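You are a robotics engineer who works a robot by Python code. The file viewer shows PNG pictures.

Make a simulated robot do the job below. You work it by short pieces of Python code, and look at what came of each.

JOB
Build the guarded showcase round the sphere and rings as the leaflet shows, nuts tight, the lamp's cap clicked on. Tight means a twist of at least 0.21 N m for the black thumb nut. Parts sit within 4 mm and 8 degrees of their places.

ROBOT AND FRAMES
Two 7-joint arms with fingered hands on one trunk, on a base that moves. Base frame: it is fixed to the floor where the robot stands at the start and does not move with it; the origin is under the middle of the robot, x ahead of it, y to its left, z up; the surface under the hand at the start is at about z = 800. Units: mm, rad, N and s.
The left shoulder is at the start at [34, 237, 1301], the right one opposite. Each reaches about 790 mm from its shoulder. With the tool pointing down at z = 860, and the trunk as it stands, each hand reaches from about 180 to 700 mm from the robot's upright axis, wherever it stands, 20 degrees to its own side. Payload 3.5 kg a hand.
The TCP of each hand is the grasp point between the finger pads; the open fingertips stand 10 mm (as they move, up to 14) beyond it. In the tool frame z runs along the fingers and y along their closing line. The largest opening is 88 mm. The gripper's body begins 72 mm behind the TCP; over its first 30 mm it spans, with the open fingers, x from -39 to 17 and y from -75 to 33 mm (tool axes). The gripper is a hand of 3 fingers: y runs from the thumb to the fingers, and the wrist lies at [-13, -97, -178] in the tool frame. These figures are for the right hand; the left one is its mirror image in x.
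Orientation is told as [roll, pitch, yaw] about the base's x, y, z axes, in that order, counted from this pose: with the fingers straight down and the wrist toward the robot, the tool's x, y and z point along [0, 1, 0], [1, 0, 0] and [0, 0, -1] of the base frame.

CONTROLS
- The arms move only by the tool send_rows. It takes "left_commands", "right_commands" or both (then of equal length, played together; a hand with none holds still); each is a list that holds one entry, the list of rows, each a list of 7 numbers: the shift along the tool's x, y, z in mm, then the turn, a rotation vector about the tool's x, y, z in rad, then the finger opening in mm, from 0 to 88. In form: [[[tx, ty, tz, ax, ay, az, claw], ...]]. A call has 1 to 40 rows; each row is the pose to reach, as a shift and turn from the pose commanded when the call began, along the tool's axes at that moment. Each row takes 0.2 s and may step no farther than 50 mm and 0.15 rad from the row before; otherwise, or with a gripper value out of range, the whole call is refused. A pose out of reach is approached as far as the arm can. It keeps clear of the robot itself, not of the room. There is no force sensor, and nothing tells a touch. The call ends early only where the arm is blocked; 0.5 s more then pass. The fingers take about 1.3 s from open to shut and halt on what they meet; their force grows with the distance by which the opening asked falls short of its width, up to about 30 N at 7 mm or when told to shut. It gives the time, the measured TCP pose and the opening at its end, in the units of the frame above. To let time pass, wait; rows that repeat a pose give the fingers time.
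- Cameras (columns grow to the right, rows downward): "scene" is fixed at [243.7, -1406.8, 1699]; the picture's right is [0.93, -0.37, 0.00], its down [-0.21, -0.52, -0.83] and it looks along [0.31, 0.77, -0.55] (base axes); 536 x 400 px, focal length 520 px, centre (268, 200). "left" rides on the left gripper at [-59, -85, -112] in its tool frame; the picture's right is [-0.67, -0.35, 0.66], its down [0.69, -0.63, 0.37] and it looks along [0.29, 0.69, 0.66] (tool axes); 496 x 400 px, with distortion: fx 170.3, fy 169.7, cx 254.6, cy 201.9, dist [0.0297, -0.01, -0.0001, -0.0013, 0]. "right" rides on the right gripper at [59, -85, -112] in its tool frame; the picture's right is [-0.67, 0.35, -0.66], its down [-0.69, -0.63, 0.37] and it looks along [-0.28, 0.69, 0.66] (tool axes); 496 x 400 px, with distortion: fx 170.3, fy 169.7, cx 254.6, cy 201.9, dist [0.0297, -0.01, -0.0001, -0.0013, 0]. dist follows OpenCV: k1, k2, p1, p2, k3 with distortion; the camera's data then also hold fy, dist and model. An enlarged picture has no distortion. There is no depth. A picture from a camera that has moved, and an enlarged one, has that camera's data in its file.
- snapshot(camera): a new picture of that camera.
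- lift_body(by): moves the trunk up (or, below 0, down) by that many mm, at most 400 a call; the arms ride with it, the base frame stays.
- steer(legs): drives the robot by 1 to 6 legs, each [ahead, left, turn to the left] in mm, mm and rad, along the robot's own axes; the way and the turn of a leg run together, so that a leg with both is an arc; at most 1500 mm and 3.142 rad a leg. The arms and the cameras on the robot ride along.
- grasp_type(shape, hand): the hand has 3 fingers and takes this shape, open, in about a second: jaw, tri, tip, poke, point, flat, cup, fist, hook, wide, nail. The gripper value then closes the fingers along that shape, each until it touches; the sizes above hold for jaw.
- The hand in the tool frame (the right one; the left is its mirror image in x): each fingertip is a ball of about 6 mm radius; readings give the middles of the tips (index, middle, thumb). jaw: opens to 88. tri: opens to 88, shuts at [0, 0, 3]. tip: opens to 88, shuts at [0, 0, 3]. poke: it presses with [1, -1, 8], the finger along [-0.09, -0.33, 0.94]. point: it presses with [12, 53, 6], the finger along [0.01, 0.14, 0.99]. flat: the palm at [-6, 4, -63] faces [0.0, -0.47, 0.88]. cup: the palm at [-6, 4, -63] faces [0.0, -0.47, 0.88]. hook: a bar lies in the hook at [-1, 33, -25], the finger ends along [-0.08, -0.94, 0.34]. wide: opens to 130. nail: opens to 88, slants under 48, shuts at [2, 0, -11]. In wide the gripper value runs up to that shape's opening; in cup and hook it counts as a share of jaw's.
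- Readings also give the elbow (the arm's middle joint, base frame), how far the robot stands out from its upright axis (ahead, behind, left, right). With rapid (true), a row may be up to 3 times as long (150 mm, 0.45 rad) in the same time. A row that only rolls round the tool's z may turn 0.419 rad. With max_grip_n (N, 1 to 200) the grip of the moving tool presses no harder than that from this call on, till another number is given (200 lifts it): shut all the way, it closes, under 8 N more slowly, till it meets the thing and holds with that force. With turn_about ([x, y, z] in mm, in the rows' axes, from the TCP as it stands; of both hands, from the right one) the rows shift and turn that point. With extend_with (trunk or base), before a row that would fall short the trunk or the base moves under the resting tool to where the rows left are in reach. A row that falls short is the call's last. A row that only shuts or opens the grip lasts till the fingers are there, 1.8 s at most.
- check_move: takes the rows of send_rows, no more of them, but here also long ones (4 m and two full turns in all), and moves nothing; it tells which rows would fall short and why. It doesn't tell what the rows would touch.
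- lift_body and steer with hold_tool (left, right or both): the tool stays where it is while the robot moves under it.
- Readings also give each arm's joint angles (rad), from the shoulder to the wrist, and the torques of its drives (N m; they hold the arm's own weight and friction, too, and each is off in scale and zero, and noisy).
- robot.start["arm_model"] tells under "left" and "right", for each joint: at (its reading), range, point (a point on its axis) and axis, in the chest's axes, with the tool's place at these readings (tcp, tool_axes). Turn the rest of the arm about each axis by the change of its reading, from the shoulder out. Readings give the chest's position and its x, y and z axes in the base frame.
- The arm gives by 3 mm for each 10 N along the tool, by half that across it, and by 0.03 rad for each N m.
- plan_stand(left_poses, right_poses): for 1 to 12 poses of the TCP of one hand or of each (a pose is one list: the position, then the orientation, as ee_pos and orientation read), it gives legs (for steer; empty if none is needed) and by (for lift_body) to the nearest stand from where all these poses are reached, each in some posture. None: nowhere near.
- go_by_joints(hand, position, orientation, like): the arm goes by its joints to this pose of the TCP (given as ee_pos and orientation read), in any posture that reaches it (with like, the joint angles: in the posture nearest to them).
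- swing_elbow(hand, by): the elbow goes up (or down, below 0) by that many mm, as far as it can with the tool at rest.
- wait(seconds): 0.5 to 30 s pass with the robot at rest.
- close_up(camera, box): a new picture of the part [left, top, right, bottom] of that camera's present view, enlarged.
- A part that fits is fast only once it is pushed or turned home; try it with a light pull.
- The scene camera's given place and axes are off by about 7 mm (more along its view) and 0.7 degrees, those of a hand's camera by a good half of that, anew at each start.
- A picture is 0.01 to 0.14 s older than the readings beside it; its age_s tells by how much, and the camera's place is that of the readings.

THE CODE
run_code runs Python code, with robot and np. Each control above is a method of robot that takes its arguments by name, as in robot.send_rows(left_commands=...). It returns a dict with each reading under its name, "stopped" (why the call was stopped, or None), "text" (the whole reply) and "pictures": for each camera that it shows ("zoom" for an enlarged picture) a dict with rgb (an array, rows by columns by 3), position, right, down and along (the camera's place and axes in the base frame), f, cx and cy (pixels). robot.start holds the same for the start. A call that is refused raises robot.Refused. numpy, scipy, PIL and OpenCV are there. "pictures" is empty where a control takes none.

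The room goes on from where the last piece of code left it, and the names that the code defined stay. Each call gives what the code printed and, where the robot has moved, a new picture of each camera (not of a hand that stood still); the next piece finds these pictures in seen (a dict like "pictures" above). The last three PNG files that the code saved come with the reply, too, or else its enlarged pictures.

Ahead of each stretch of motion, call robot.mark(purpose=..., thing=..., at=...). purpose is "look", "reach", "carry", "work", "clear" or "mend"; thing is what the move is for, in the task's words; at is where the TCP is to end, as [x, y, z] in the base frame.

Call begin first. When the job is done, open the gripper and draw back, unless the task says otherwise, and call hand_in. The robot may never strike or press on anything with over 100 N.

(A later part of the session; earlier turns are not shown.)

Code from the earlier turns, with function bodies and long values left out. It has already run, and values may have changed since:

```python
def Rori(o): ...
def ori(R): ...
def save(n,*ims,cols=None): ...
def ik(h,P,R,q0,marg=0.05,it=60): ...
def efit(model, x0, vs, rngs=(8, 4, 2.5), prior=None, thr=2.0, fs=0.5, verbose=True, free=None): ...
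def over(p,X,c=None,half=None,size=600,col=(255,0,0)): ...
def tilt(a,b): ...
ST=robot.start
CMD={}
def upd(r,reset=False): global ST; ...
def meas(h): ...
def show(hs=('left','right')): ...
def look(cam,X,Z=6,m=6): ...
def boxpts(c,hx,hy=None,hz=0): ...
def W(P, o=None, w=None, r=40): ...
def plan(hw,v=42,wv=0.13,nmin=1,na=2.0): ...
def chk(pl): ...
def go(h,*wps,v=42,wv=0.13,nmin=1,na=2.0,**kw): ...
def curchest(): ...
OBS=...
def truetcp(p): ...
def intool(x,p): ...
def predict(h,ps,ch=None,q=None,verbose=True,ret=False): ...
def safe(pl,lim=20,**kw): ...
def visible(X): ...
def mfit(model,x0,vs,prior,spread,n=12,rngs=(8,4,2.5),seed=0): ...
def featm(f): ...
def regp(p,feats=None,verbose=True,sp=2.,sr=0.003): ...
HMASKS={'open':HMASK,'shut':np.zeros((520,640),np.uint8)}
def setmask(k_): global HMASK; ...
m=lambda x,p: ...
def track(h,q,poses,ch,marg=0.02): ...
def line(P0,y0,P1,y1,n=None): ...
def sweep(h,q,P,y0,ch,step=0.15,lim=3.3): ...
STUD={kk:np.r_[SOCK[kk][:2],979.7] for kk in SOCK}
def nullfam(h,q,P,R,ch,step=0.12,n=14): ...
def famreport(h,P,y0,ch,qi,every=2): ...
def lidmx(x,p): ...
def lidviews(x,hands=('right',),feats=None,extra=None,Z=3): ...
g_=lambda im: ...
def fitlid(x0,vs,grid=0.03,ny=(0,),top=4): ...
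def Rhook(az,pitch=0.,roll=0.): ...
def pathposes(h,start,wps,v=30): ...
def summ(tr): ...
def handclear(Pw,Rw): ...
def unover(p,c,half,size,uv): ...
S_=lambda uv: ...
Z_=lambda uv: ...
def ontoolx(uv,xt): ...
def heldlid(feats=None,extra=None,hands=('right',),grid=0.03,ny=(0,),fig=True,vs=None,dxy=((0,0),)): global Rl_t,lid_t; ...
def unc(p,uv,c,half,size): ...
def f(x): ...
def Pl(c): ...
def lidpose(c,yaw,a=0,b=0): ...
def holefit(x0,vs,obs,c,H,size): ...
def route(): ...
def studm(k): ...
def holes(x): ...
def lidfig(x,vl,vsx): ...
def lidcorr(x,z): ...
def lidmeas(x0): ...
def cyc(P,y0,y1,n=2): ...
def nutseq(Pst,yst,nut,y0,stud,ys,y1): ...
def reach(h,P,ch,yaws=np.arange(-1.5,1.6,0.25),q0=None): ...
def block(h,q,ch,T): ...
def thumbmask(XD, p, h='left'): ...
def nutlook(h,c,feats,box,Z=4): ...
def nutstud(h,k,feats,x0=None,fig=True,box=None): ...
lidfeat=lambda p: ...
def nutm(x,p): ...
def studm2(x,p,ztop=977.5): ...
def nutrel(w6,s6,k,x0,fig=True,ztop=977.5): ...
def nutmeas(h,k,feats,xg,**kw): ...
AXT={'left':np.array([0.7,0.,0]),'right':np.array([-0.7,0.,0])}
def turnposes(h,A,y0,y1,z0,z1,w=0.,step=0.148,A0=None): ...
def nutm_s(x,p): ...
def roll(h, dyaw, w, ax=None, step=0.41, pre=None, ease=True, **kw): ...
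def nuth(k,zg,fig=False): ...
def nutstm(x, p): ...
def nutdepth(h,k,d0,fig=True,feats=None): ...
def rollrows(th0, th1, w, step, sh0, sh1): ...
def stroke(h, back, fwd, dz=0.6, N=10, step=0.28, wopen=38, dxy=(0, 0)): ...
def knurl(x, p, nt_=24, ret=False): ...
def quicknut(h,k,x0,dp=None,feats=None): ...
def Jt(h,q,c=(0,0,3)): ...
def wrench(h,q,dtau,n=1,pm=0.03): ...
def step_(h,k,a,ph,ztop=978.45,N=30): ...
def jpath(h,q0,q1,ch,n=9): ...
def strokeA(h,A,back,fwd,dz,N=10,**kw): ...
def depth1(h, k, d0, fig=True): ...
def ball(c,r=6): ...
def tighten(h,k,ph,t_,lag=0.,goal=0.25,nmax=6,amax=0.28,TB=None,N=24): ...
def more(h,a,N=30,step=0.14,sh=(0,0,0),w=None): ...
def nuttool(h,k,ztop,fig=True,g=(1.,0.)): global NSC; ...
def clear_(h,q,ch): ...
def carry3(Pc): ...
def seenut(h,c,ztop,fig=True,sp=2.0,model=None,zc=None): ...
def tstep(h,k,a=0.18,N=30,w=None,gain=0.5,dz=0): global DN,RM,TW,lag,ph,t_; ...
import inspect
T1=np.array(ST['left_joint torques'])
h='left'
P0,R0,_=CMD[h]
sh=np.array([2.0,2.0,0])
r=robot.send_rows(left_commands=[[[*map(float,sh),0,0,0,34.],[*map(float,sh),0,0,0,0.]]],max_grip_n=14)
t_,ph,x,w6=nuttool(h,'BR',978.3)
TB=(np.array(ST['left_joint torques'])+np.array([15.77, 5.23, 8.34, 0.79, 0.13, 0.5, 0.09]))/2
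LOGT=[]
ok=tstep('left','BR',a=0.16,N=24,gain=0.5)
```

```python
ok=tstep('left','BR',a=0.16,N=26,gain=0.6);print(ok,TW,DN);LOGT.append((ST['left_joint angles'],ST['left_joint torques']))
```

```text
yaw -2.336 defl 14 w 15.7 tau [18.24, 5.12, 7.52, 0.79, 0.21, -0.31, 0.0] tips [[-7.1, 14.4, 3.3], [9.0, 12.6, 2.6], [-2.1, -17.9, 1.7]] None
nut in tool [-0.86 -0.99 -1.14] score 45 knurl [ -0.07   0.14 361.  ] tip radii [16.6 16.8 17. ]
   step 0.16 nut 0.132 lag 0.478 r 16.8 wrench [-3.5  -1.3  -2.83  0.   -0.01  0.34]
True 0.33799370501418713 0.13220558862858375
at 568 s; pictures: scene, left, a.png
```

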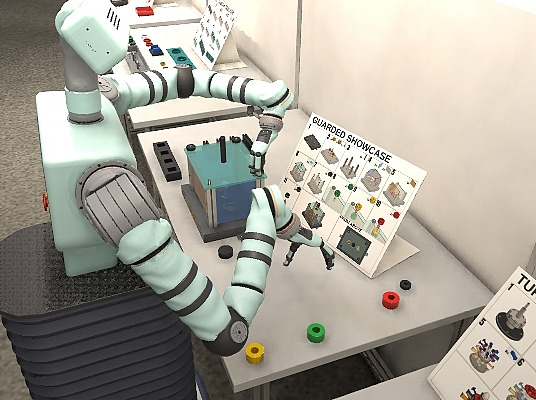

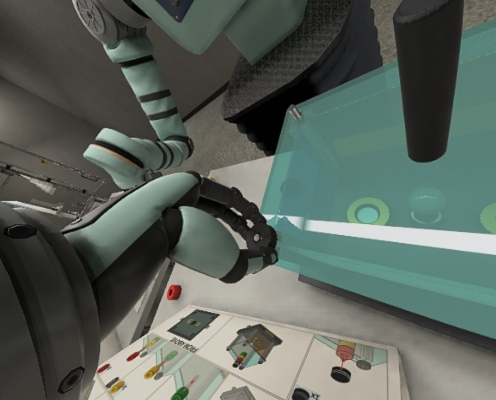

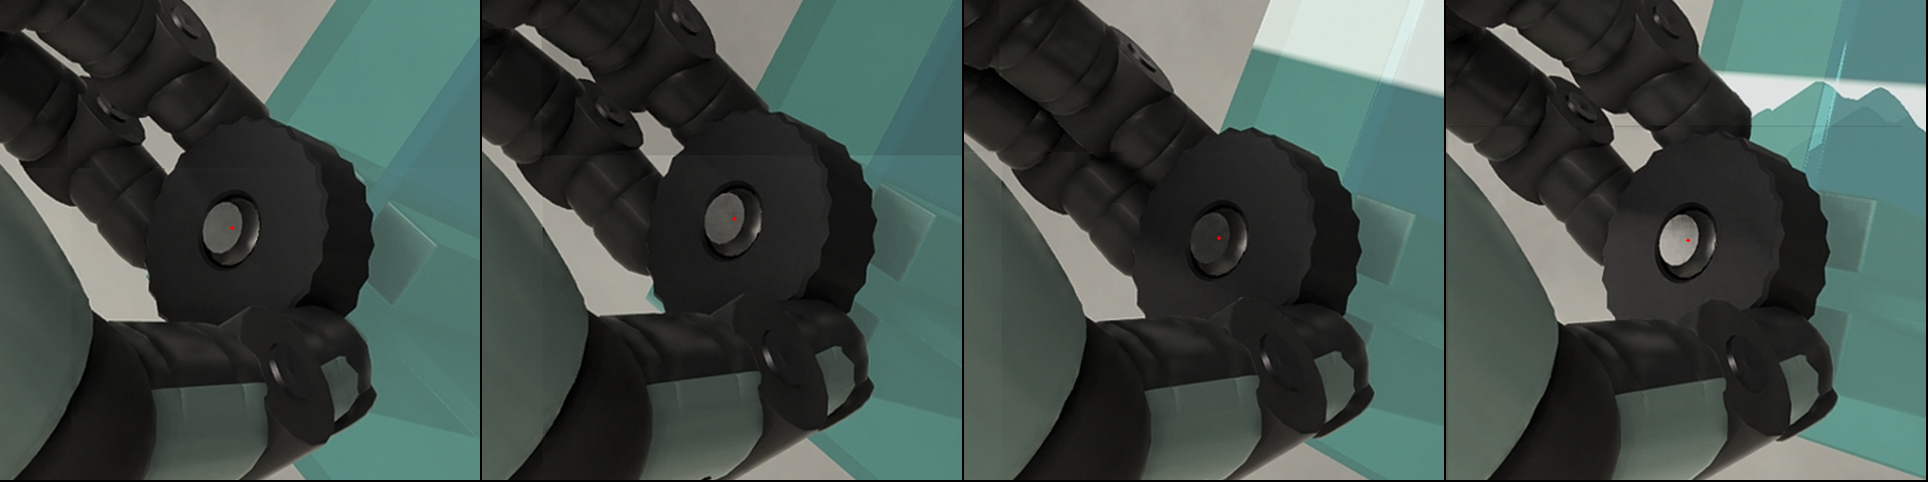

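```python
ok=tstep('left','BR',a=0.08,N=26,gain=0.5);print(ok,TW,DN);LOGT.append((ST['left_joint angles'],ST['left_joint torques']))
for q,t in LOGT[-2:]: print(wrench('left',q,np.array(t)-T1)[0])
```

```text
yaw -2.415 defl 15 w 16.0 tau [18.81, 4.41, 7.46, 0.94, 0.16, -0.16, -0.16] tips [[-7.1, 14.4, 3.3], [9.0, 12.6, 2.6], [-2.1, -17.9, 1.7]] None
nut in tool [-0.88  0.4  -1.21] score 42 knurl [ -0.1    0.12 371.  ] tip radii [15.3 15.7 18.3]
   step 0.08 nut 0.029 lag 0.530 r 16.9 wrench [-1.51 -0.81 -2.17  0.01 -0.01  0.46]
True 0.46350496460544377 0.028587517714693325
[-2.97 -0.7  -1.18 -0.   -0.    0.33]
[-0.98 -0.22 -0.46 -0.   -0.    0.45]
at 568 s; pictures: scene, left, a.png
```

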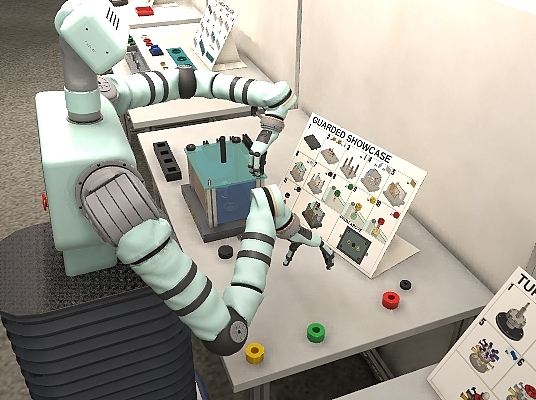

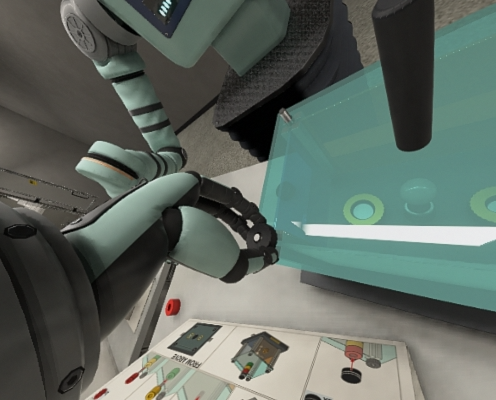

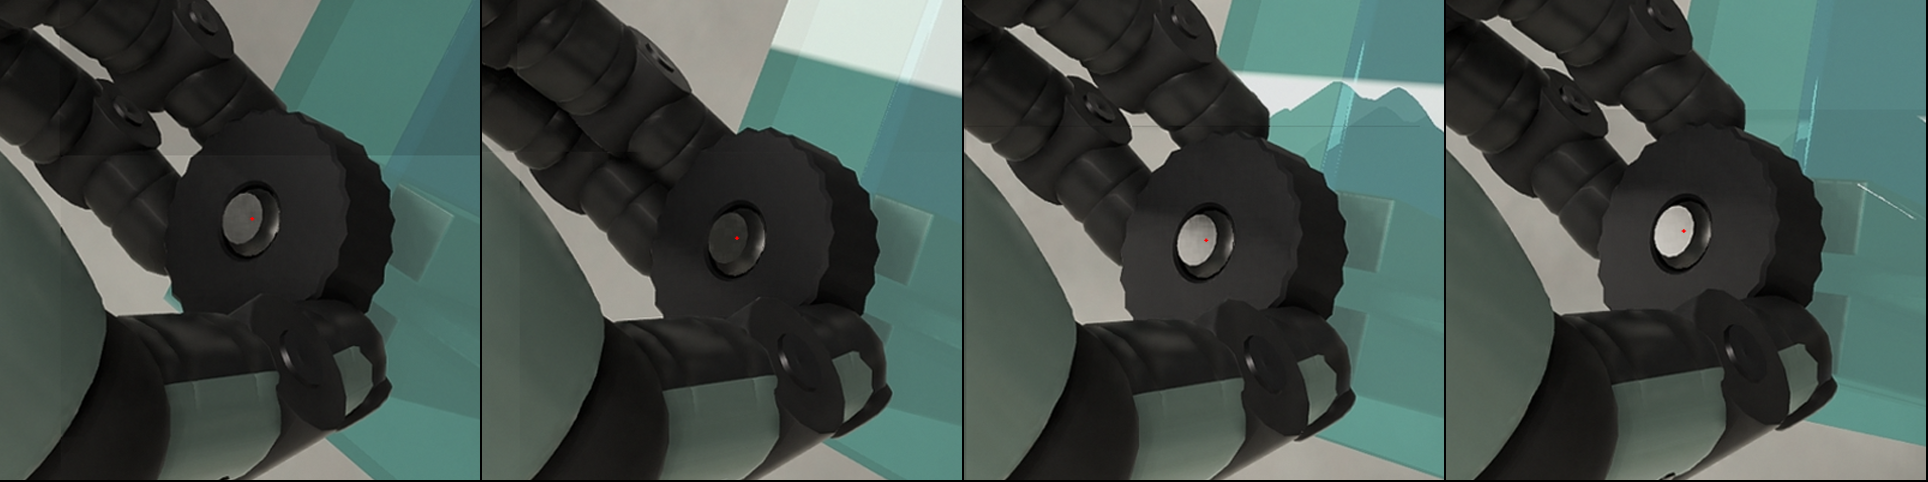

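```python
OBS['nutBR']=([686.3,-270.3,973],[14,14,7],np.eye(3))
```

```text
at 568 s; pictures: none, as the robot has not moved
```

```python
ch=curchest();P0,R0,_=CMD['left'];CMD['left'][2]=39.
for PK,yk in (([750,-10,1060],-2.0),([720,10,1060],-1.7),([770,-30,1050],-2.2)):
    pl=plan({'left':[W(P0+[0,0,55],None,45,r=30),W(PK,yk,60)]});print(PK,yk,len(pl['left']))
    q=predict('left',pl['left']);R=Rori([0,0,yk]);cam=np.array(PK)+R@[-59,-85,-112];A=R@np.array([[-0.67,-0.35,0.66],[0.69,-0.63,0.37],[0.29,0.69,0.66]]).T
    for T in([546,-267,985],[619,-168,1044],[619,-168,966]):
        v=A.T@(np.array(T)-cam);print('    uv',(170*v[:2]/v[2]+[255,202]).round(),'dist %.0f'%np.linalg.norm(v))
    print('    cam',cam.round())
CMD['left'][2]=0.
```

```text
[750, -10, 1060] -2.0 9
left end elbow [ 511.31   47.7  1162.46] q [ 1.12  1.04 -0.49  0.93  2.84 -2.63 -0.68] bad [3, 4, 5, 6, 7, 8] column 242 
   near: {}
    uv [253. 117.] dist 443
    uv [244. 125.] dist 309
    uv [272. 152.] dist 349
    cam [ 732.   92. 1172.]
[720, 10, 1060] -1.7 10
left end elbow [ 464.74   88.22 1177.23] q [ 1.02  1.25 -0.56  1.15  2.84 -2.28 -0.67] bad [] column 241 
   near: {}
    uv [275.  97.] dist 431
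    uv [255. 115.] dist 302
    uv [283. 144.] dist 342
    cam [ 672.  102. 1172.]
[770, -30, 1050] -2.2 9
left end elbow [ 533.26   27.04 1192.82] q [ 1.31  1.03 -0.93  0.83  2.84 -2.4  -1.09] bad [3, 4, 5, 6, 7, 8] column 242 
   near: {}
    uv [239. 126.] dist 444
    uv [234. 127.] dist 308
    uv [264. 153.] dist 345
    cam [ 772.   73. 1162.]
at 568 s; pictures: none, as the robot has not moved
```

```python
CMD['left'][2]=39.
for PK,yk in (([690,20,1055],-1.3),([660,30,1050],-1.1)):
    pl=plan({'left':[W(P0+[0,0,55],-2.25,45,r=30),W(PK,yk,60)]});print(PK,yk,len(pl['left']))
    q=predict('left',pl['left']);R=Rori([0,0,yk]);cam=np.array(PK)+R@[-59,-85,-112];A=R@np.array([[-0.67,-0.35,0.66],[0.69,-0.63,0.37],[0.29,0.69,0.66]]).T
    for T in([546,-267,985],[619,-168,1044],[619,-168,966]):
        v=A.T@(np.array(T)-cam);print('    uv',(170*v[:2]/v[2]+[255,202]).round(),'dist %.0f'%np.linalg.norm(v))
    print('    cam',cam.round(),chk(pl)[:300])
CMD['left'][2]=0.
# right arm
q0=np.array(ST['right_joint angles']);c,Rc=ch
for yw in(-0.1,0.15):
  for zh in (850,):
    Pn=np.array([926.2,-654.3,zh]);q1,ok=ik('right',Rc.T@(Pn-c),Rc.T@Rori([0,0,yw]),[1.15,0.58,-1.14,0.73,1.13,-0.83,0.91]);print(yw,ok,q1,clear_('right',q1,ch));jpath('right',q0,q1,ch)
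```

```text
[690, 20, 1055] -1.3 11
left end elbow [ 389.21  122.95 1239.71] q [ 1.02  1.62 -0.93  1.48  2.79 -1.56 -0.82] bad [] column 242 
   near: {}
    uv [319.  63.] dist 401
    uv [280.  92.] dist 281
    uv [306. 129.] dist 323
    cam [ 610.   86. 1167.] every row is in reach
left fingertips at the last pose, as now bent (base frame): [[685.0, 0.0, 1052.0], [701.0, 7.0, 1052.0], [683.0, 33.0, 1053.0]]
[660, 30, 1050] -1.1 12
left end elbow [ 342.87  128.92 1267.09] q [ 0.89  1.8  -0.92  1.66  2.77 -1.29 -0.82] bad [] column 242 
   near: {}
    uv [337.  49.] dist 388
    uv [284.  85.] dist 277
    uv [310. 124.] dist 318
    cam [ 569.   79. 1162.] every row is in reach
left fingertips at the last pose, as now bent (base frame): [[659.0, 10.0, 1047.0], [673.0, 19.0, 1047.0], [649.0, 41.0, 1048.0]]
-0.1 True [ 1.17  0.67 -1.13  0.88  1.15 -0.93  0.99] {}
    [ 689. -574.  893.] [-0.    0.   -0.39] [ 428. -744.  944.] arm 87 hand 83
    [ 707. -552.  867.] [-0.02  0.09 -0.29] [ 451. -746.  959.] arm 94 hand 53
    [ 725. -540.  843.] [-0.03  0.15 -0.2 ] [ 473. -746.  975.] arm 95 hand 27
    [ 747. -537.  825.] [-0.03  0.2  -0.14] [ 493. -746.  993.] arm 76 hand 7
    [ 773. -543.  811.] [-0.02  0.22 -0.1 ] [ 511. -746. 1012.] arm 63 hand -7
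    [ 804. -557.  805.] [-0.01  0.21 -0.08] [ 527. -746. 1033.] arm 50 hand -13
    [ 841. -581.  808.] [-0.    0.18 -0.07] [ 542. -746. 1055.] arm 28 hand -8
    [ 883. -614.  822.] [ 0.    0.1  -0.08] [ 554. -745. 1078.] arm 23 hand 4
    [ 926. -654.  850.] [-0.  -0.  -0.1] [ 565. -745. 1102.] arm 58 hand 40
0.15 True [ 1.15  0.68 -1.09  0.82  1.36 -0.82  0.51] {}
    [ 689. -574.  893.] [-0.    0.   -0.39] [ 428. -744.  944.] arm 87 hand 83
    [ 703. -551.  863.] [-0.03  0.12 -0.23] [ 451. -746.  959.] arm 94 hand 48
    [ 718. -537.  838.] [-0.04  0.21 -0.1 ] [ 472. -747.  975.] arm 90 hand 19
    [ 737. -533.  818.] [-0.02  0.27  0.01] [ 492. -748.  993.] arm 69 hand -2
    [ 762. -538.  805.] [0.01 0.3  0.09] [ 510. -749. 1012.] arm 55 hand -10
    [ 793. -552.  800.] [0.04 0.29 0.14] [ 526. -749. 1033.] arm 48 hand -11
    [ 833. -576.  804.] [0.05 0.23 0.17] [ 540. -749. 1055.] arm 26 hand -12
    [ 878. -610.  820.] [0.04 0.13 0.17] [ 553. -749. 1078.] arm 21 hand 1
    [ 926. -654.  850.] [-0.   -0.    0.15] [ 563. -749. 1101.] arm 60 hand 40
at 568 s; pictures: scene
```

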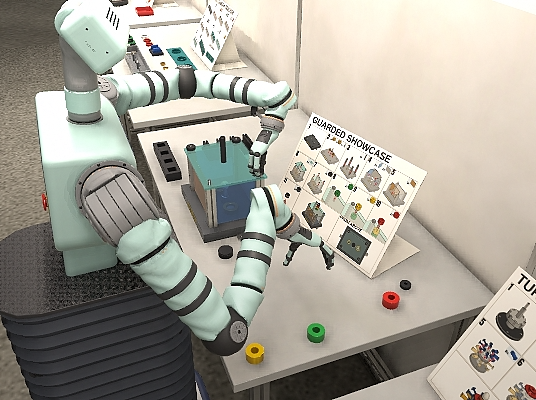

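```python
robot.mark(purpose='clear',thing='thumb nut',at=[700,10,1055])
r=robot.send_rows(left_commands=[[[0,0,0,0,0,0,40.]]]);upd(r);CMD['left'][2]=40.;show(('left',))
T2=np.array(ST['left_joint torques'])
for q,t in LOGT[-2:]: print(wrench('left',q,np.array(t)-(T1+T2)/2)[0])
t_,ph2,x,w6=nuttool('left','BR',978.3);print('phase',ph,ph2)
tp=np.array(ST['left_fingertips'])
if np.linalg.norm(tp[:,:2]-t_[:2],axis=1).min()>21:
    P0=CMD['left'][0].copy();safe(plan({'left':[W(P0+[0,0,55],-2.28,45,r=25),W([700,10,1055],-1.4,60)]}),max_grip_n=10)
```

```text
t 569.8 stopped None base [238.7, -402.0, 0.011] chest [242.4, -400.3, 1193.1]
left [687.0, -271.5, 976.0] [0.004, 0.0, -2.424] w 39.1 | meas-cmd [ 0.38 -6.01 -1.32] [-3.02 -2.62  6.  ] 
   elbow [560.2, -14.9, 1158.3] q [1.293, 0.841, -1.093, 1.482, 2.677, -1.908, -0.941] 
   tau [18.02, 4.37, 7.63, 0.34, 0.15, 0.32, 0.19] tips [[-4.6, 26.5, 3.9], [9.0, 25.5, 3.0], [0.0, -26.8, 2.8]]
[-2.88 -0.78 -1.39 -0.   -0.    0.34]
[-0.88 -0.3  -0.67  0.   -0.    0.46]
nut in tool [ 0.13  0.24 -1.24] score 54 knurl [ -0.09   0.15 573.  ] tip radii [26.7 26.8 27. ]
phase -0.09601284908290925 -0.08844857407056045
left end elbow [ 408.91  117.05 1231.53] q [ 1.08  1.55 -0.95  1.42  2.81 -1.66 -0.83] bad [] column 242 
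   near: {}
10 rows
t 572.3 stopped None base [238.7, -402.0, 0.011] chest [241.8, -399.0, 1193.2]
left [698.5, 7.4, 1053.1] [0.004, 0.001, -1.4] w 61.2 | meas-cmd [-1.5 -2.6 -1.9] [ 1.67 -3.77 -0.  ] 
   elbow [404.6, 115.9, 1230.2] q [1.052, 1.562, -0.923, 1.447, 2.798, -1.639, -0.826] 
   tau [12.67, 7.58, 7.45, -0.45, 0.07, 0.4, 0.18] tips [[-4.8, 35.8, 4.2], [10.7, 35.7, 2.8], [-0.3, -36.4, 3.6]]
at 572 s; pictures: scene, left, a.png
```

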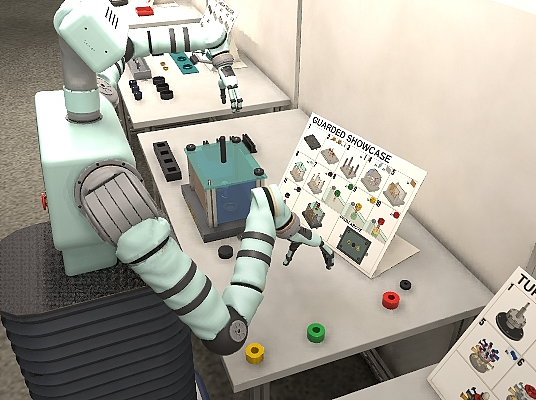

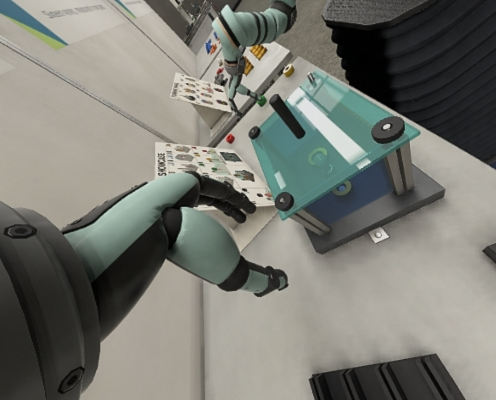

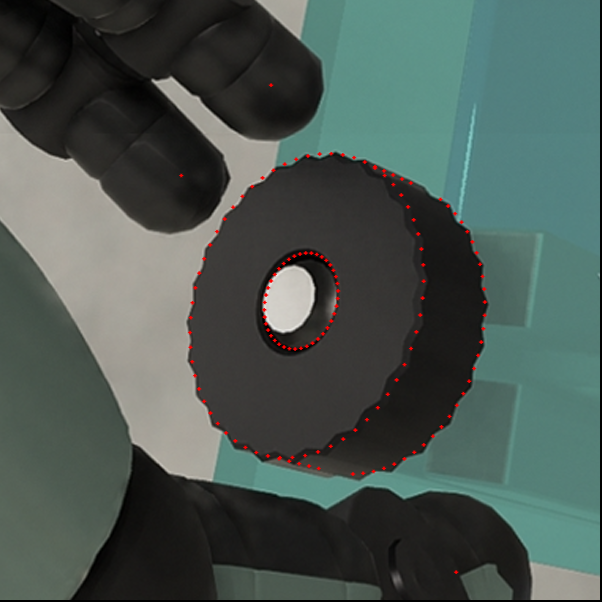

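```python
OBS['red']=([860.2,-688.5,810],[20,20,11],np.eye(3));OBS['cap']=([551,-368.8,808],[20,20,8],np.eye(3))
ch=curchest();h='right';print(CMD[h][0],ori(CMD[h][1]),CMD[h][2]);q0=np.array(ST['right_joint angles'])
for yw in(-0.4,-0.1,0.2):
    ps=pathposes(h,CMD[h],[W([926.2,-654.3,845],yw,38)])+line([926.2,-654.3,845],yw,[926.2,-654.3,811],yw)
    tr=track(h,q0,ps,ch);print(yw,summ(tr),tr[-1][0],tr[-1][6].round(),clear_(h,tr[-1][0],ch))
    for y1 in (1.0,2.0,3.0):
        ps2=pathposes(h,ps[-1],[W([926,-654,880],yw),W([700,-520,1010],yw+(y1-yw)*0.5),W([546.3,-267.5,1010],y1)])
        t2=track(h,tr[-1][0],ps2,ch);print('    ->',y1,summ(t2),t2[-1][0],t2[-1][6].round())
    print(chk(plan({h:[W([926.2,-654.3,845],yw,38),W([926.2,-654.3,811],yw,38)]}))[:100])
```

```text
[ 690.9 -573.1  890.2] [ 0.    0.   -0.39] 88.0
-0.4 ok 1 lim 0.45 obs 33 col 115 chest 162 jump 0.21 [ 1.05  0.42 -0.68  0.67  0.69 -1.1   1.2 ] [ 559. -689. 1055.] {'leaflet': (33, 20)}
    -> 1.0 ok 1 lim 0.27 obs 39 col 121 chest 75 jump 0.19 [ 1.1   0.13 -0.94  2.08  1.38 -2.08  1.41] [ 555. -599. 1042.]
    -> 2.0 ok 1 lim 0.42 obs 39 col 143 chest 164 jump 0.19 [ 1.17  0.19 -0.85  1.79  1.92 -1.76  0.15] [ 569. -609. 1066.]
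    -> 3.0 ok 1 lim 0.24 obs 39 col 159 chest 189 jump 0.17 [ 1.42  0.03 -0.96  1.31  2.62 -2.23 -0.62] [ 578. -541. 1125.]
every row is in reach
right fingertips at the last pose, as now bent (base frame): [[973.0, -670.0, 
-0.1 ok 1 lim 0.45 obs 52 col 116 chest 163 jump 0.20 [ 1.02  0.47 -0.66  0.71  0.86 -0.95  0.76] [ 553. -708. 1053.] {}
    -> 1.0 ok 1 lim 0.28 obs 56 col 144 chest 75 jump 0.18 [ 1.19  0.2  -1.    2.09  1.39 -1.97  1.44] [ 570. -609. 1067.]
    -> 2.0 ok 1 lim 0.46 obs 56 col 153 chest 164 jump 0.17 [ 1.21  0.22 -0.89  1.79  1.92 -1.69  0.13] [ 575. -615. 1077.]
    -> 3.0 ok 1 lim 0.24 obs 56 col 164 chest 189 jump 0.15 [ 1.43  0.04 -0.98  1.31  2.62 -2.2  -0.64] [ 579. -542. 1128.]
every row is in reach
right fingertips at the last pose, as now bent (base frame): [[975.0, -656.0, 
0.2 ok 1 lim 0.45 obs 62 col 118 chest 164 jump 0.26 [ 1.04  0.49 -0.63  0.61  1.16 -0.86  0.18] [ 556. -710. 1060.] {}
    -> 1.0 ok 1 lim 0.29 obs 66 col 161 chest 75 jump 0.19 [ 1.25  0.24 -1.05  2.09  1.39 -1.88  1.46] [ 580. -615. 1088.]
    -> 2.0 ok 1 lim 0.50 obs 66 col 160 chest 164 jump 0.17 [ 1.24  0.24 -0.92  1.79  1.93 -1.64  0.12] [ 579. -618. 1085.]
    -> 3.0 ok 1 lim 0.24 obs 66 col 169 chest 189 jump 0.15 [ 1.44  0.04 -0.98  1.31  2.63 -2.2  -0.64] [ 580. -543. 1129.]
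every row is in reach
right fingertips at the last pose, as now bent (base frame): [[973.0, -641.0,
at 572 s; pictures: scene
```

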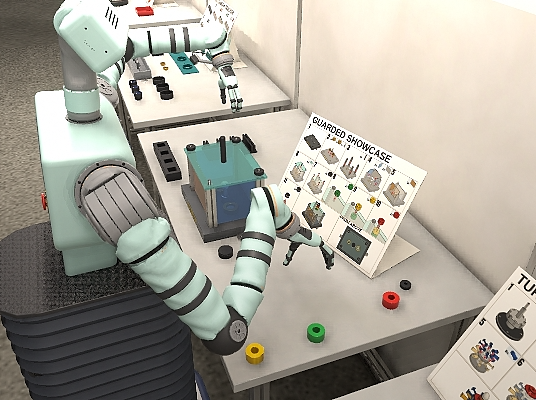

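```python
robot.mark(purpose='reach',thing='thumb nut',at=[926,-654,811])
AXT['right']=np.array([0.3,0.3,0.])
pl=plan({h:[W([850,-640,880],-0.1,50,r=60),W([926.2,-654.3,836],0.1,38)]});print([(p[0].round().tolist()) for p in pl[h]])
print(min(handclear(P,R) for P,R,w in pl[h]))
safe(pl,max_grip_n=6)
x,w6=seenut(h,np.array([926.2,-654.3]),812.6)
```

```text
[[705.0, -579.0, 889.0], [738.0, -593.0, 887.0], [774.0, -608.0, 885.0], [810.0, -623.0, 882.0], [847.0, -636.0, 874.0], [882.0, -646.0, 860.0], [913.0, -652.0, 843.0], [926.0, -654.0, 836.0]]
9.752952658117183
right end elbow [ 551.31 -724.69 1059.16] q [ 1.01  0.53 -0.62  0.77  1.04 -0.98  0.46] bad [] column 121 
   near: {'leaflet': (57, 6, 'palm')}
8 rows
t 574.3 stopped None base [238.7, -402.0, 0.011] chest [242.6, -399.5, 1193.6]
right [925.6, -655.3, 836.6] [0.004, 0.004, 0.098] w 39.9 | meas-cmd [-0.6 -1.   0.6] [ 3.59  4.38 -2.01] 
   elbow [548.1, -728.4, 1054.9] q [0.998, 0.524, -0.569, 0.798, 1.018, -1.014, 0.468] 
   tau [15.17, 6.08, 3.2, 3.12, 0.03, 0.25, -0.01] tips [[5.7, 24.6, 3.0], [-9.2, 25.2, 1.6], [-0.2, -27.6, 3.0]]
fit [ 925.8512 -653.5951  812.96      0.        0.    ] inl [(99, 140)] in1px 0.84 med 0.22
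scores [75, 75, 75, 74, 74, 74, 73, 73, 72, 72, 72, 71, 70, 18]
in tool [ 1.58  0.51 23.64] free depth [ 1.53  0.58 23.75]
at 574 s; pictures: scene, right, a.png
```

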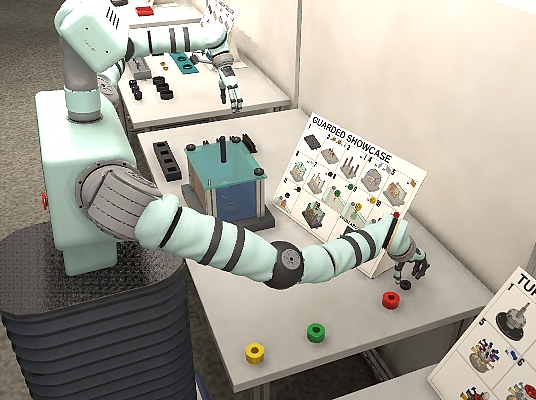

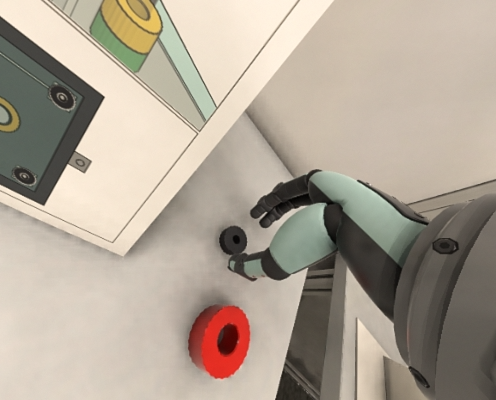

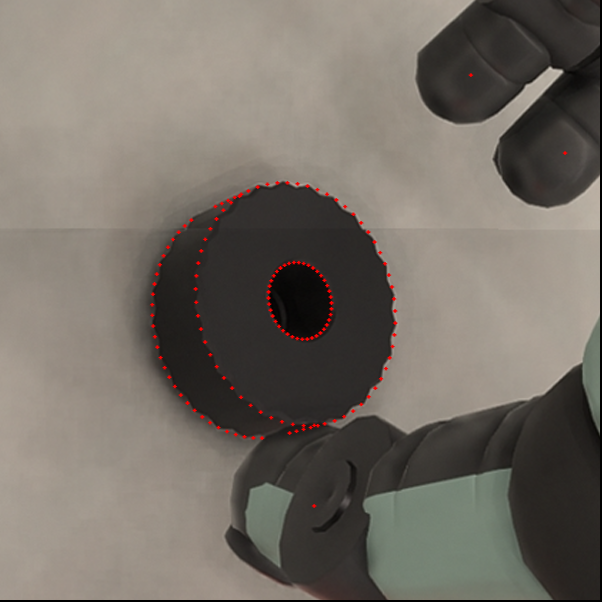

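```python
P0,R0,_=CMD[h];t=intool(x,w6)[0];Pn=P0+R0@np.array([t[0]-0.1,t[1]-0.1,0]);Pn[2]=811.0
go(h,W(Pn,None,38),v=14)
x,w6=seenut(h,x,812.6)
```

```text
4 rows
t 576.0 stopped None base [238.7, -402.0, 0.011] chest [242.6, -399.5, 1193.6]
right [927.2, -655.5, 812.0] [0.001, 0.002, 0.097] w 37.9 | meas-cmd [ 0.74 -2.71  1.  ] [ 0.8   2.09 -3.  ] 
   elbow [552.1, -713.9, 1053.3] q [0.997, 0.487, -0.578, 0.705, 0.998, -0.922, 0.401] 
   tau [15.57, 6.11, 3.23, 3.61, 0.0, 0.23, -0.02] tips [[5.7, 24.6, 3.0], [-9.2, 25.2, 1.6], [0.1, -25.8, 2.5]]
fit [ 925.3869 -653.2493  813.2       0.        0.    ] inl [(71, 140)] in1px 0.62 med 0.50
scores [45, 45, 44, 43, 43, 43, 42, 42, 41, 41, 40, 39, 22, 14]
in tool [ 2.42 -1.59 -1.19] free depth [ 1.56 -0.23  0.61]
at 576 s; pictures: scene, right, a.png
```

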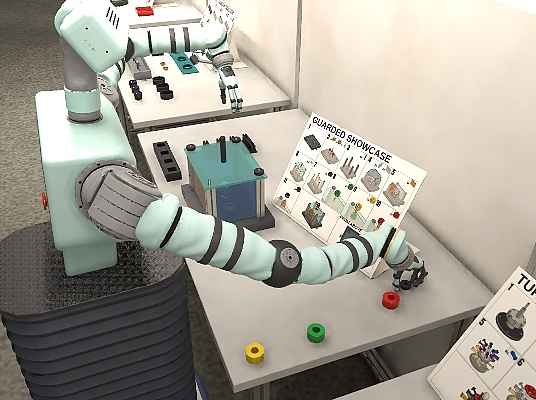

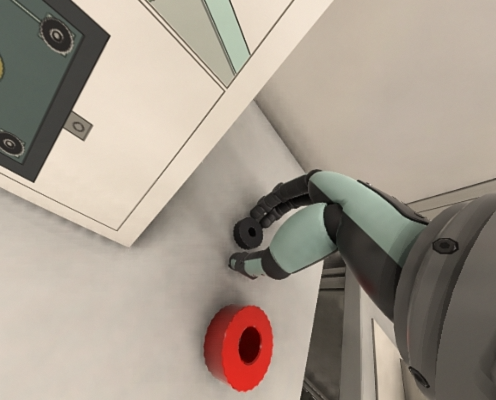

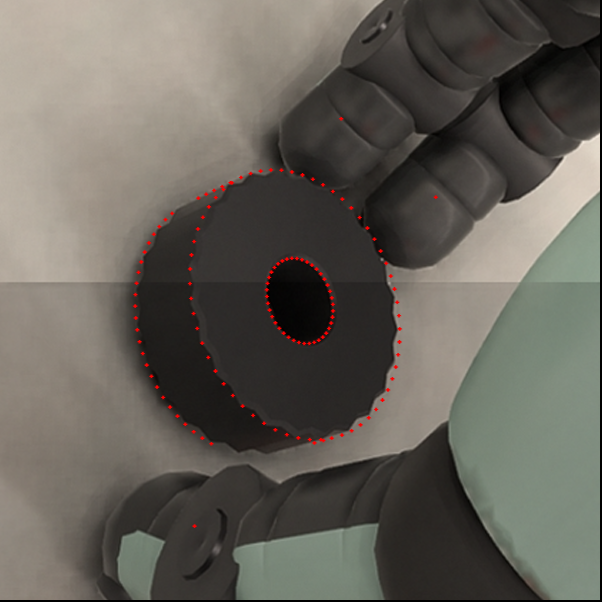

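```python
P0,R0,_=CMD[h];sh=np.array([2.0,-1.0,0.6])
r=robot.send_rows(right_commands=[[[*map(float,sh),0,0,0,34.],[*map(float,sh),0,0,0,0.]]],max_grip_n=6);upd(r);CMD[h]=[P0+R0@sh,R0,0.];show((h,))
x,w6=seenut(h,x,812.6)
```

```text
t 577.3 stopped None base [238.7, -402.0, 0.011] chest [242.5, -399.4, 1193.6]
right [924.6, -654.5, 810.7] [0.001, 0.002, 0.097] w 21.3 | meas-cmd [-0.67 -3.6   0.3 ] [ 0.8   2.09 -3.  ] 
   elbow [548.9, -716.8, 1046.2] q [0.991, 0.487, -0.579, 0.716, 0.993, -0.925, 0.412] 
   tau [15.36, 5.72, 3.07, 3.51, -0.04, 0.25, 0.01] tips [[4.2, 16.2, 4.3], [-9.9, 16.0, 4.5], [-0.2, -18.9, 3.0]]
fit [ 923.4427 -654.1168  812.78      0.        0.    ] inl [(71, 140)] in1px 0.85 med 0.31
scores [59, 57, 55, 55, 55, 53, 22, 17, 15, 12, 11, 10, 10, 8]
in tool [ 0.5  -1.12 -2.08] free depth [-0.01 -0.4  -1.15]
at 577 s; pictures: scene, right, a.png
```

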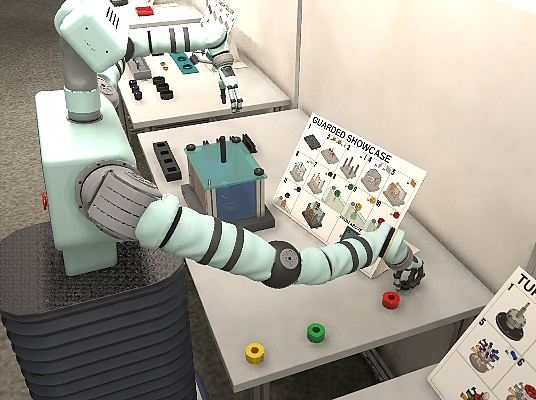

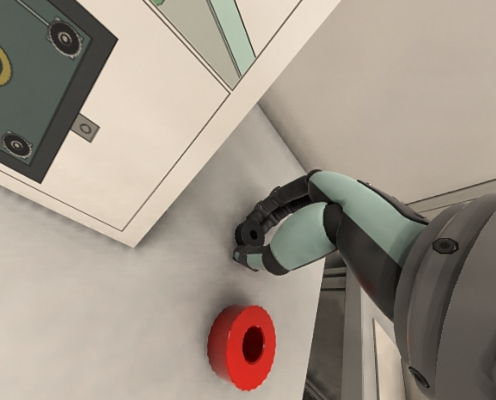

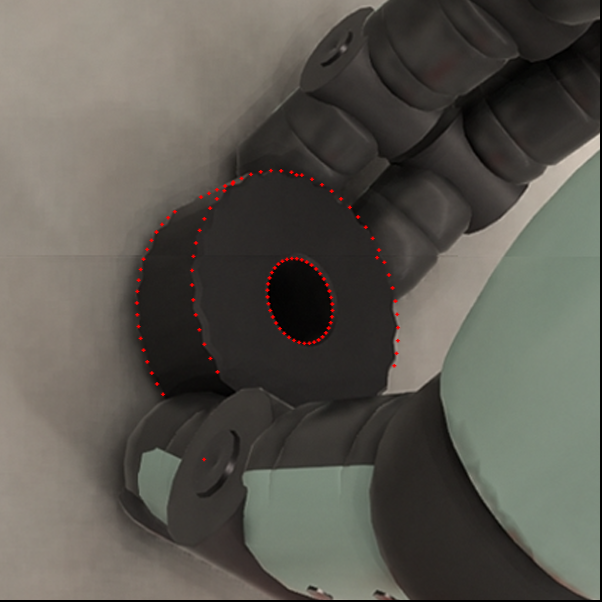

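```python
TN=(intool(x,w6)[0]+np.array([-0.01,-0.4,-1.15]))/2;print(TN);ch=curchest();q0=np.array(ST['right_joint angles']);P0=CMD[h][0].copy()
PF=np.r_[STUD['FR'][:2],998.5]
for y1 in(2.9,2.6):
    wps=[W(P0+[0,0,45],0.1,0,r=25),W([820,-650,930],0.6,r=80),W([600,-440,1025],y1-0.7,r=80),W(PF+[0,0,22],y1,r=12),W(PF,y1)]
    pl=plan({h:wps},v=40);ps=[(a,b) for a,b,_ in pl[h]];tr=track(h,q0,ps,ch);print(y1,len(ps),summ(tr),tr[-1][0],tr[-1][6].round(),'hand',[int(handclear(*p)) for p in ps])
    print('  block',block(h,tr[-1][0],ch,np.r_[STUD['FR'][:2],985]))
    for ylo in(0.6,0.3,0.0):
        t2=track(h,tr[-1][0],cyc(np.r_[PF[:2],979],y1,ylo,3),ch);print('   ',ylo,summ(t2),t2[-1][6].round(),np.array([t[6] for t in t2]).min(0).round(),np.array([t[6] for t in t2]).max(0).round())
```

```text
[ 0.24 -0.76 -1.61]
2.9 25 ok 1 lim 0.30 obs 61 col 164 chest 189 jump 0.21 [ 1.37  0.05 -0.96  1.35  2.53 -2.14 -0.59] [ 578. -551. 1112.] hand [5, 20, 11, 10, 37, 55, 69, 88, 105, 123, 142, 161, 178, 161, 145, 131, 115, 100, 85, 65, 50, 46, 43, 35, 20]
  block -26.477557958866175
    0.6 ok 1 lim 0.35 obs 64 col 138 chest 65 jump 0.16 [ 582. -557. 1120.] [ 564. -642. 1053.] [ 585. -553. 1120.]
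    0.3 ok 1 lim 0.37 obs 64 col 133 chest 65 jump 0.18 [ 578. -554. 1110.] [ 563. -638. 1051.] [ 582. -552. 1113.]
    0.0 ok 1 lim 0.02 obs 64 col 138 chest 57 jump 0.24 [ 584. -558. 1126.] [ 564. -646. 1053.] [ 594. -529. 1196.]
2.6 22 ok 1 lim 0.50 obs 62 col 158 chest 191 jump 0.21 [ 1.3   0.11 -0.92  1.5   2.33 -1.95 -0.4 ] [ 578. -576. 1095.] hand [5, 21, 10, 13, 41, 59, 79, 101, 122, 144, 167, 161, 146, 126, 106, 86, 66, 47, 44, 43, 35, 20]
  block -10.251247656012147
    0.6 ok 1 lim 0.43 obs 77 col 139 chest 65 jump 0.15 [ 583. -584. 1105.] [ 565. -642. 1055.] [ 584. -579. 1105.]
    0.3 ok 1 lim 0.40 obs 77 col 135 chest 65 jump 0.18 [ 579. -581. 1094.] [ 563. -638. 1052.] [ 581. -563. 1113.]
    0.0 ok 1 lim 0.02 obs 77 col 139 chest 57 jump 0.24 [ 586. -586. 1112.] [ 565. -646. 1055.] [ 593. -530. 1194.]
at 577 s; pictures: none, as the robot has not moved
```

```python
robot.mark(purpose='carry',thing='thumb nut',at=[546,-267,981])
y1=2.9;R1=Rori([0,0,y1]);PF=np.r_[STUD['FR'][:2],1000.]-R1@TN;print(PF)
wps=[W(P0+[0,-2,45],0.12,0,r=25),W([820,-675,925],0.6,r=80),W([600,-450,1025],y1-0.7,r=80),W(PF+[0,0,22],y1,r=12),W(PF,y1)]
pl=plan({h:wps},v=40);print([int(handclear(a,b)) for a,b,_ in pl[h]])
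safe(pl,max_grip_n=6)
```

```text
[ 545.61 -267.06  998.39]
[5, 24, 19, 17, 48, 67, 77, 92, 110, 127, 146, 165, 183, 175, 158, 142, 125, 109, 91, 70, 52, 46, 43, 35, 20]
right end elbow [ 577.61 -550.45 1112.28] q [ 1.38  0.05 -0.96  1.36  2.53 -2.14 -0.59] bad [] column 164 
   near: {'leaflet': (53, 0, 'palm')}
25 rows
t 582.8 stopped None base [238.7, -402.0, 0.011] chest [242.5, -397.3, 1191.8]
right [546.9, -268.8, 998.0] [0.003, -0.003, 2.896] w 20.0 | meas-cmd [ 1.29 -1.74 -0.39] [-2.19  3.64 -4.  ] 
   elbow [576.5, -555.8, 1115.1] q [1.389, 0.066, -0.972, 1.377, 2.538, -2.117, -0.586] 
   tau [12.91, 1.12, 5.54, 2.14, 0.26, 0.25, 0.01] tips [[4.2, 16.2, 4.3], [-10.0, 14.3, 3.5], [-0.1, -17.8, 2.9]]
at 583 s; pictures: scene, right
```

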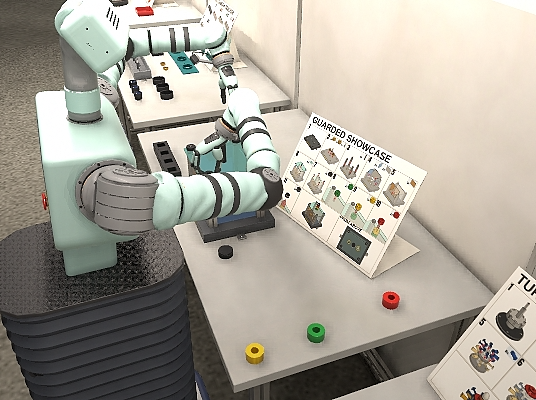

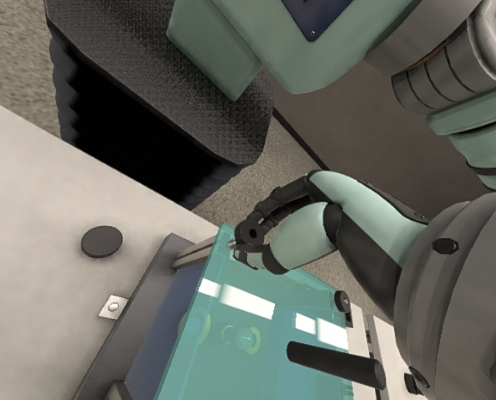

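```python
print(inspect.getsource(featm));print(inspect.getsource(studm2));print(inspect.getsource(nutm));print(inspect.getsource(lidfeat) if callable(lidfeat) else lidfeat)
S=STUD['FR'];setmask('shut')
w=look(h,np.vstack([boxpts(S,60,60,40),boxpts([618,-169,900],100,130,80)]),Z=4)
w6=look(h,boxpts(S+[0,0,5],28,28,28),Z=6);s6=look('scene',boxpts(S+[0,0,10],35,35,35));l6=look('left',boxpts(S+[0,0,10],40,40,40),Z=6)
for p in(w,w6,s6,l6): p['dp']=np.zeros(6)
save('a.png',*[over(p,studm2(S[:2],p,977.5)[0],c=S+[0,0,8],half=hf,size=640) for p,hf in((w6,220),(s6,75),(l6,80))])
```

```text
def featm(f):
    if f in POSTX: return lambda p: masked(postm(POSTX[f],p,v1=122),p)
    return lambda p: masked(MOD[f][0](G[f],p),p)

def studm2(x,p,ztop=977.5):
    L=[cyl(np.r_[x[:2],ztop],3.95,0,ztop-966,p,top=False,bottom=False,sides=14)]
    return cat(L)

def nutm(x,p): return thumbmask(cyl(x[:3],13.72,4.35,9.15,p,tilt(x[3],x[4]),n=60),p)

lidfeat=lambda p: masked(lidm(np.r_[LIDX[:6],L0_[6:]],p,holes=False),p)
at 583 s; pictures: a.png
```

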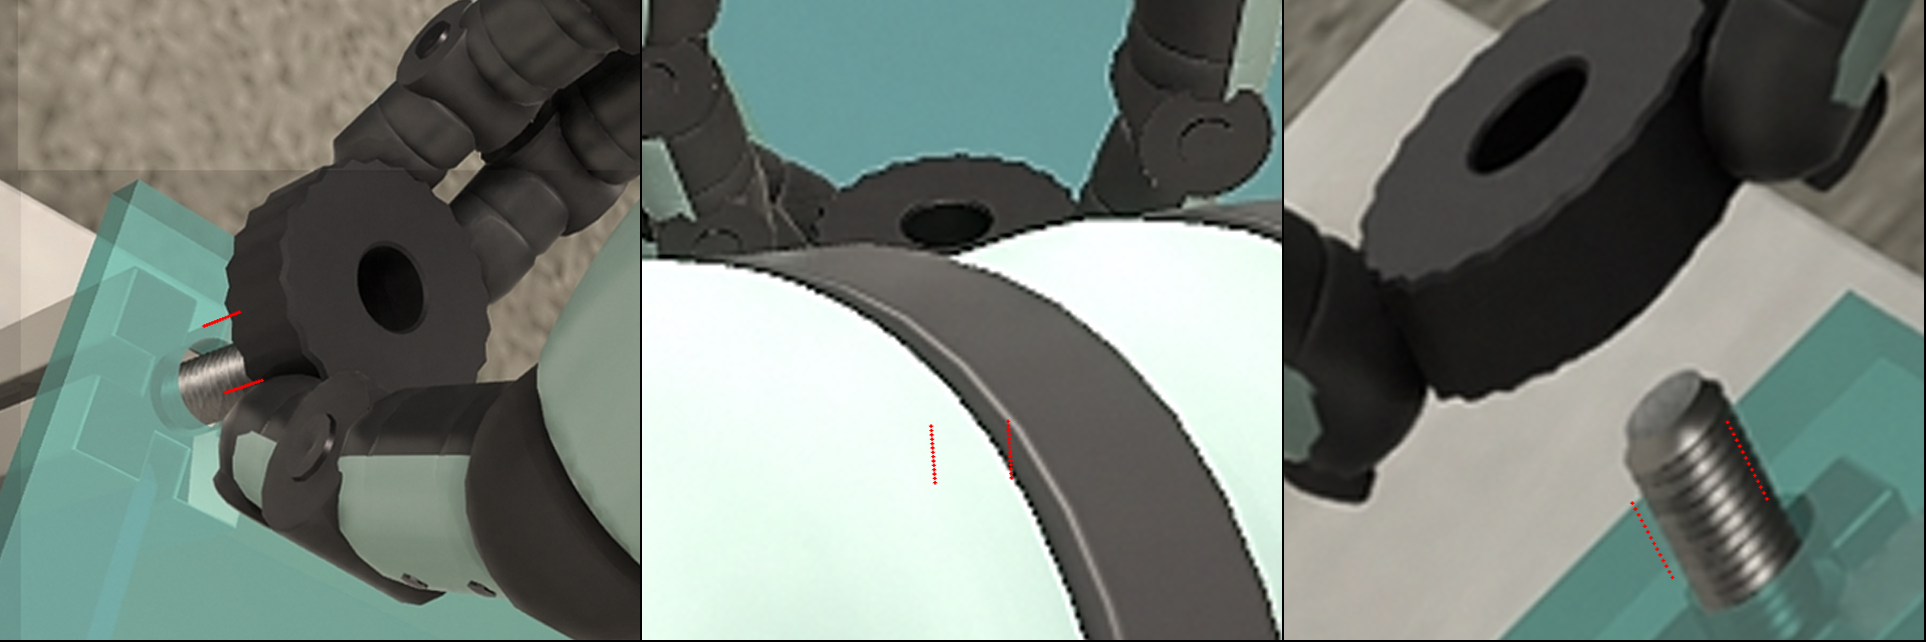

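```python
regp(w,['plate',lidfeat,'FR','BR']);w6['dp']=w['dp'].copy()
setmask('open') if 'open' in HMASKS else None;print(list(HMASKS))
lw=look('left',boxpts([618,-169,900],110,140,110),Z=4);regp(lw,['plate',lidfeat,'FL','BL']);l6['dp']=lw['dp'].copy();DPL=lw['dp'].copy()
Pm,Rm=meas(h);x0=np.r_[Pm+Rm@TN,0,0]
save('a.png',over(w,np.vstack([visible(lidfeat(w)[0]),visible(featm('plate')(w)[0])]),c=[618,-169,900],half=600,size=640),over(lw,np.vstack([visible(lidfeat(lw)[0]),visible(featm('plate')(lw)[0])]),c=[618,-169,920],half=400,size=640),over(l6,studm2(S[:2],l6,977.5)[0],c=S+[0,0,8],half=80,size=640))
```

```text
regp right [ 0.39 -2.04  2.24 -4.24  7.63 -1.36] inliers 136
['open', 'shut', 'hook']
regp left [ 0.8  -0.23 -0.49 -0.44  2.2   1.61] inliers 223
at 583 s; pictures: a.png
```

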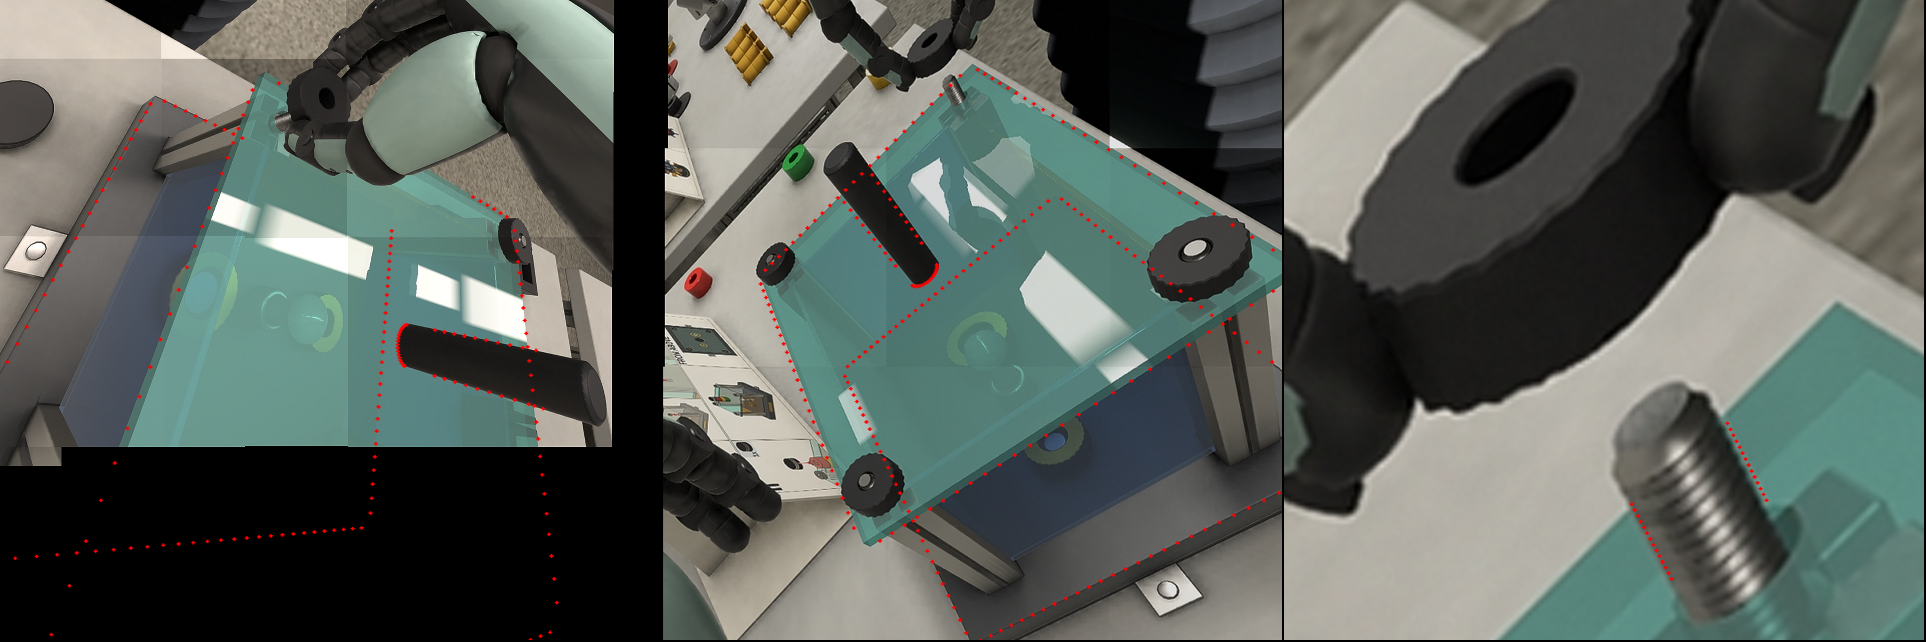

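```python
def nutrel2(w6,l6,k,x0,fig=True,ztop=977.5):
    x=mfit(nutm,x0,[w6,l6],[3,3,3,.04,.04],np.array([1.2,1.2,1.5,0,0]),n=10,rngs=(12,7,4,2.5))
    sx=efit(lambda y,p: studm2(y,p,ztop),STUD[k][:2],[w6,l6],prior=[1,1],rngs=(8,5,3,2))
    ax=tilt(x[3],x[4])[:,2];print('nut top',x[:3],'tilt',x[3:]*1e3,'stud',sx,'nut mouth - stud',x[:3]-12.5*ax-np.r_[sx,979.7],'in tool',intool(x,w6)[0])
    if fig: save('a.png',*[over(p,np.vstack([visible(nutm(x,p)[0]),studm2(sx,p,ztop)[0]]),c=STUD[k]+[0,0,8],half=hf,size=800) for p,hf in((w6,220),(l6,90))])
    return x,sx
Pt,Rt=truetcp(w6);x,sx=nutrel2(w6,l6,'FR',np.r_[Pt+Rt@TN,0,0])
```

```text
fit [ 545.1293 -269.9318 1001.3979    0.0063   -0.0177] inl [(77, 140), (83, 140)] in1px 0.83 med 0.46
scores [129, 128, 126, 126, 126, 125, 125, 120, 119, 76]
fit [ 546.4197 -268.149 ] inl [(5, 28), (16, 28)] in1px 1.00 med 0.30
nut top [ 545.13 -269.93 1001.4 ] tilt [  6.28 -17.7 ] stud [ 546.42 -268.15] nut mouth - stud [-1.07 -1.7   9.2 ] in tool [-0.9   1.69 -0.96]
at 583 s; pictures: a.png
```

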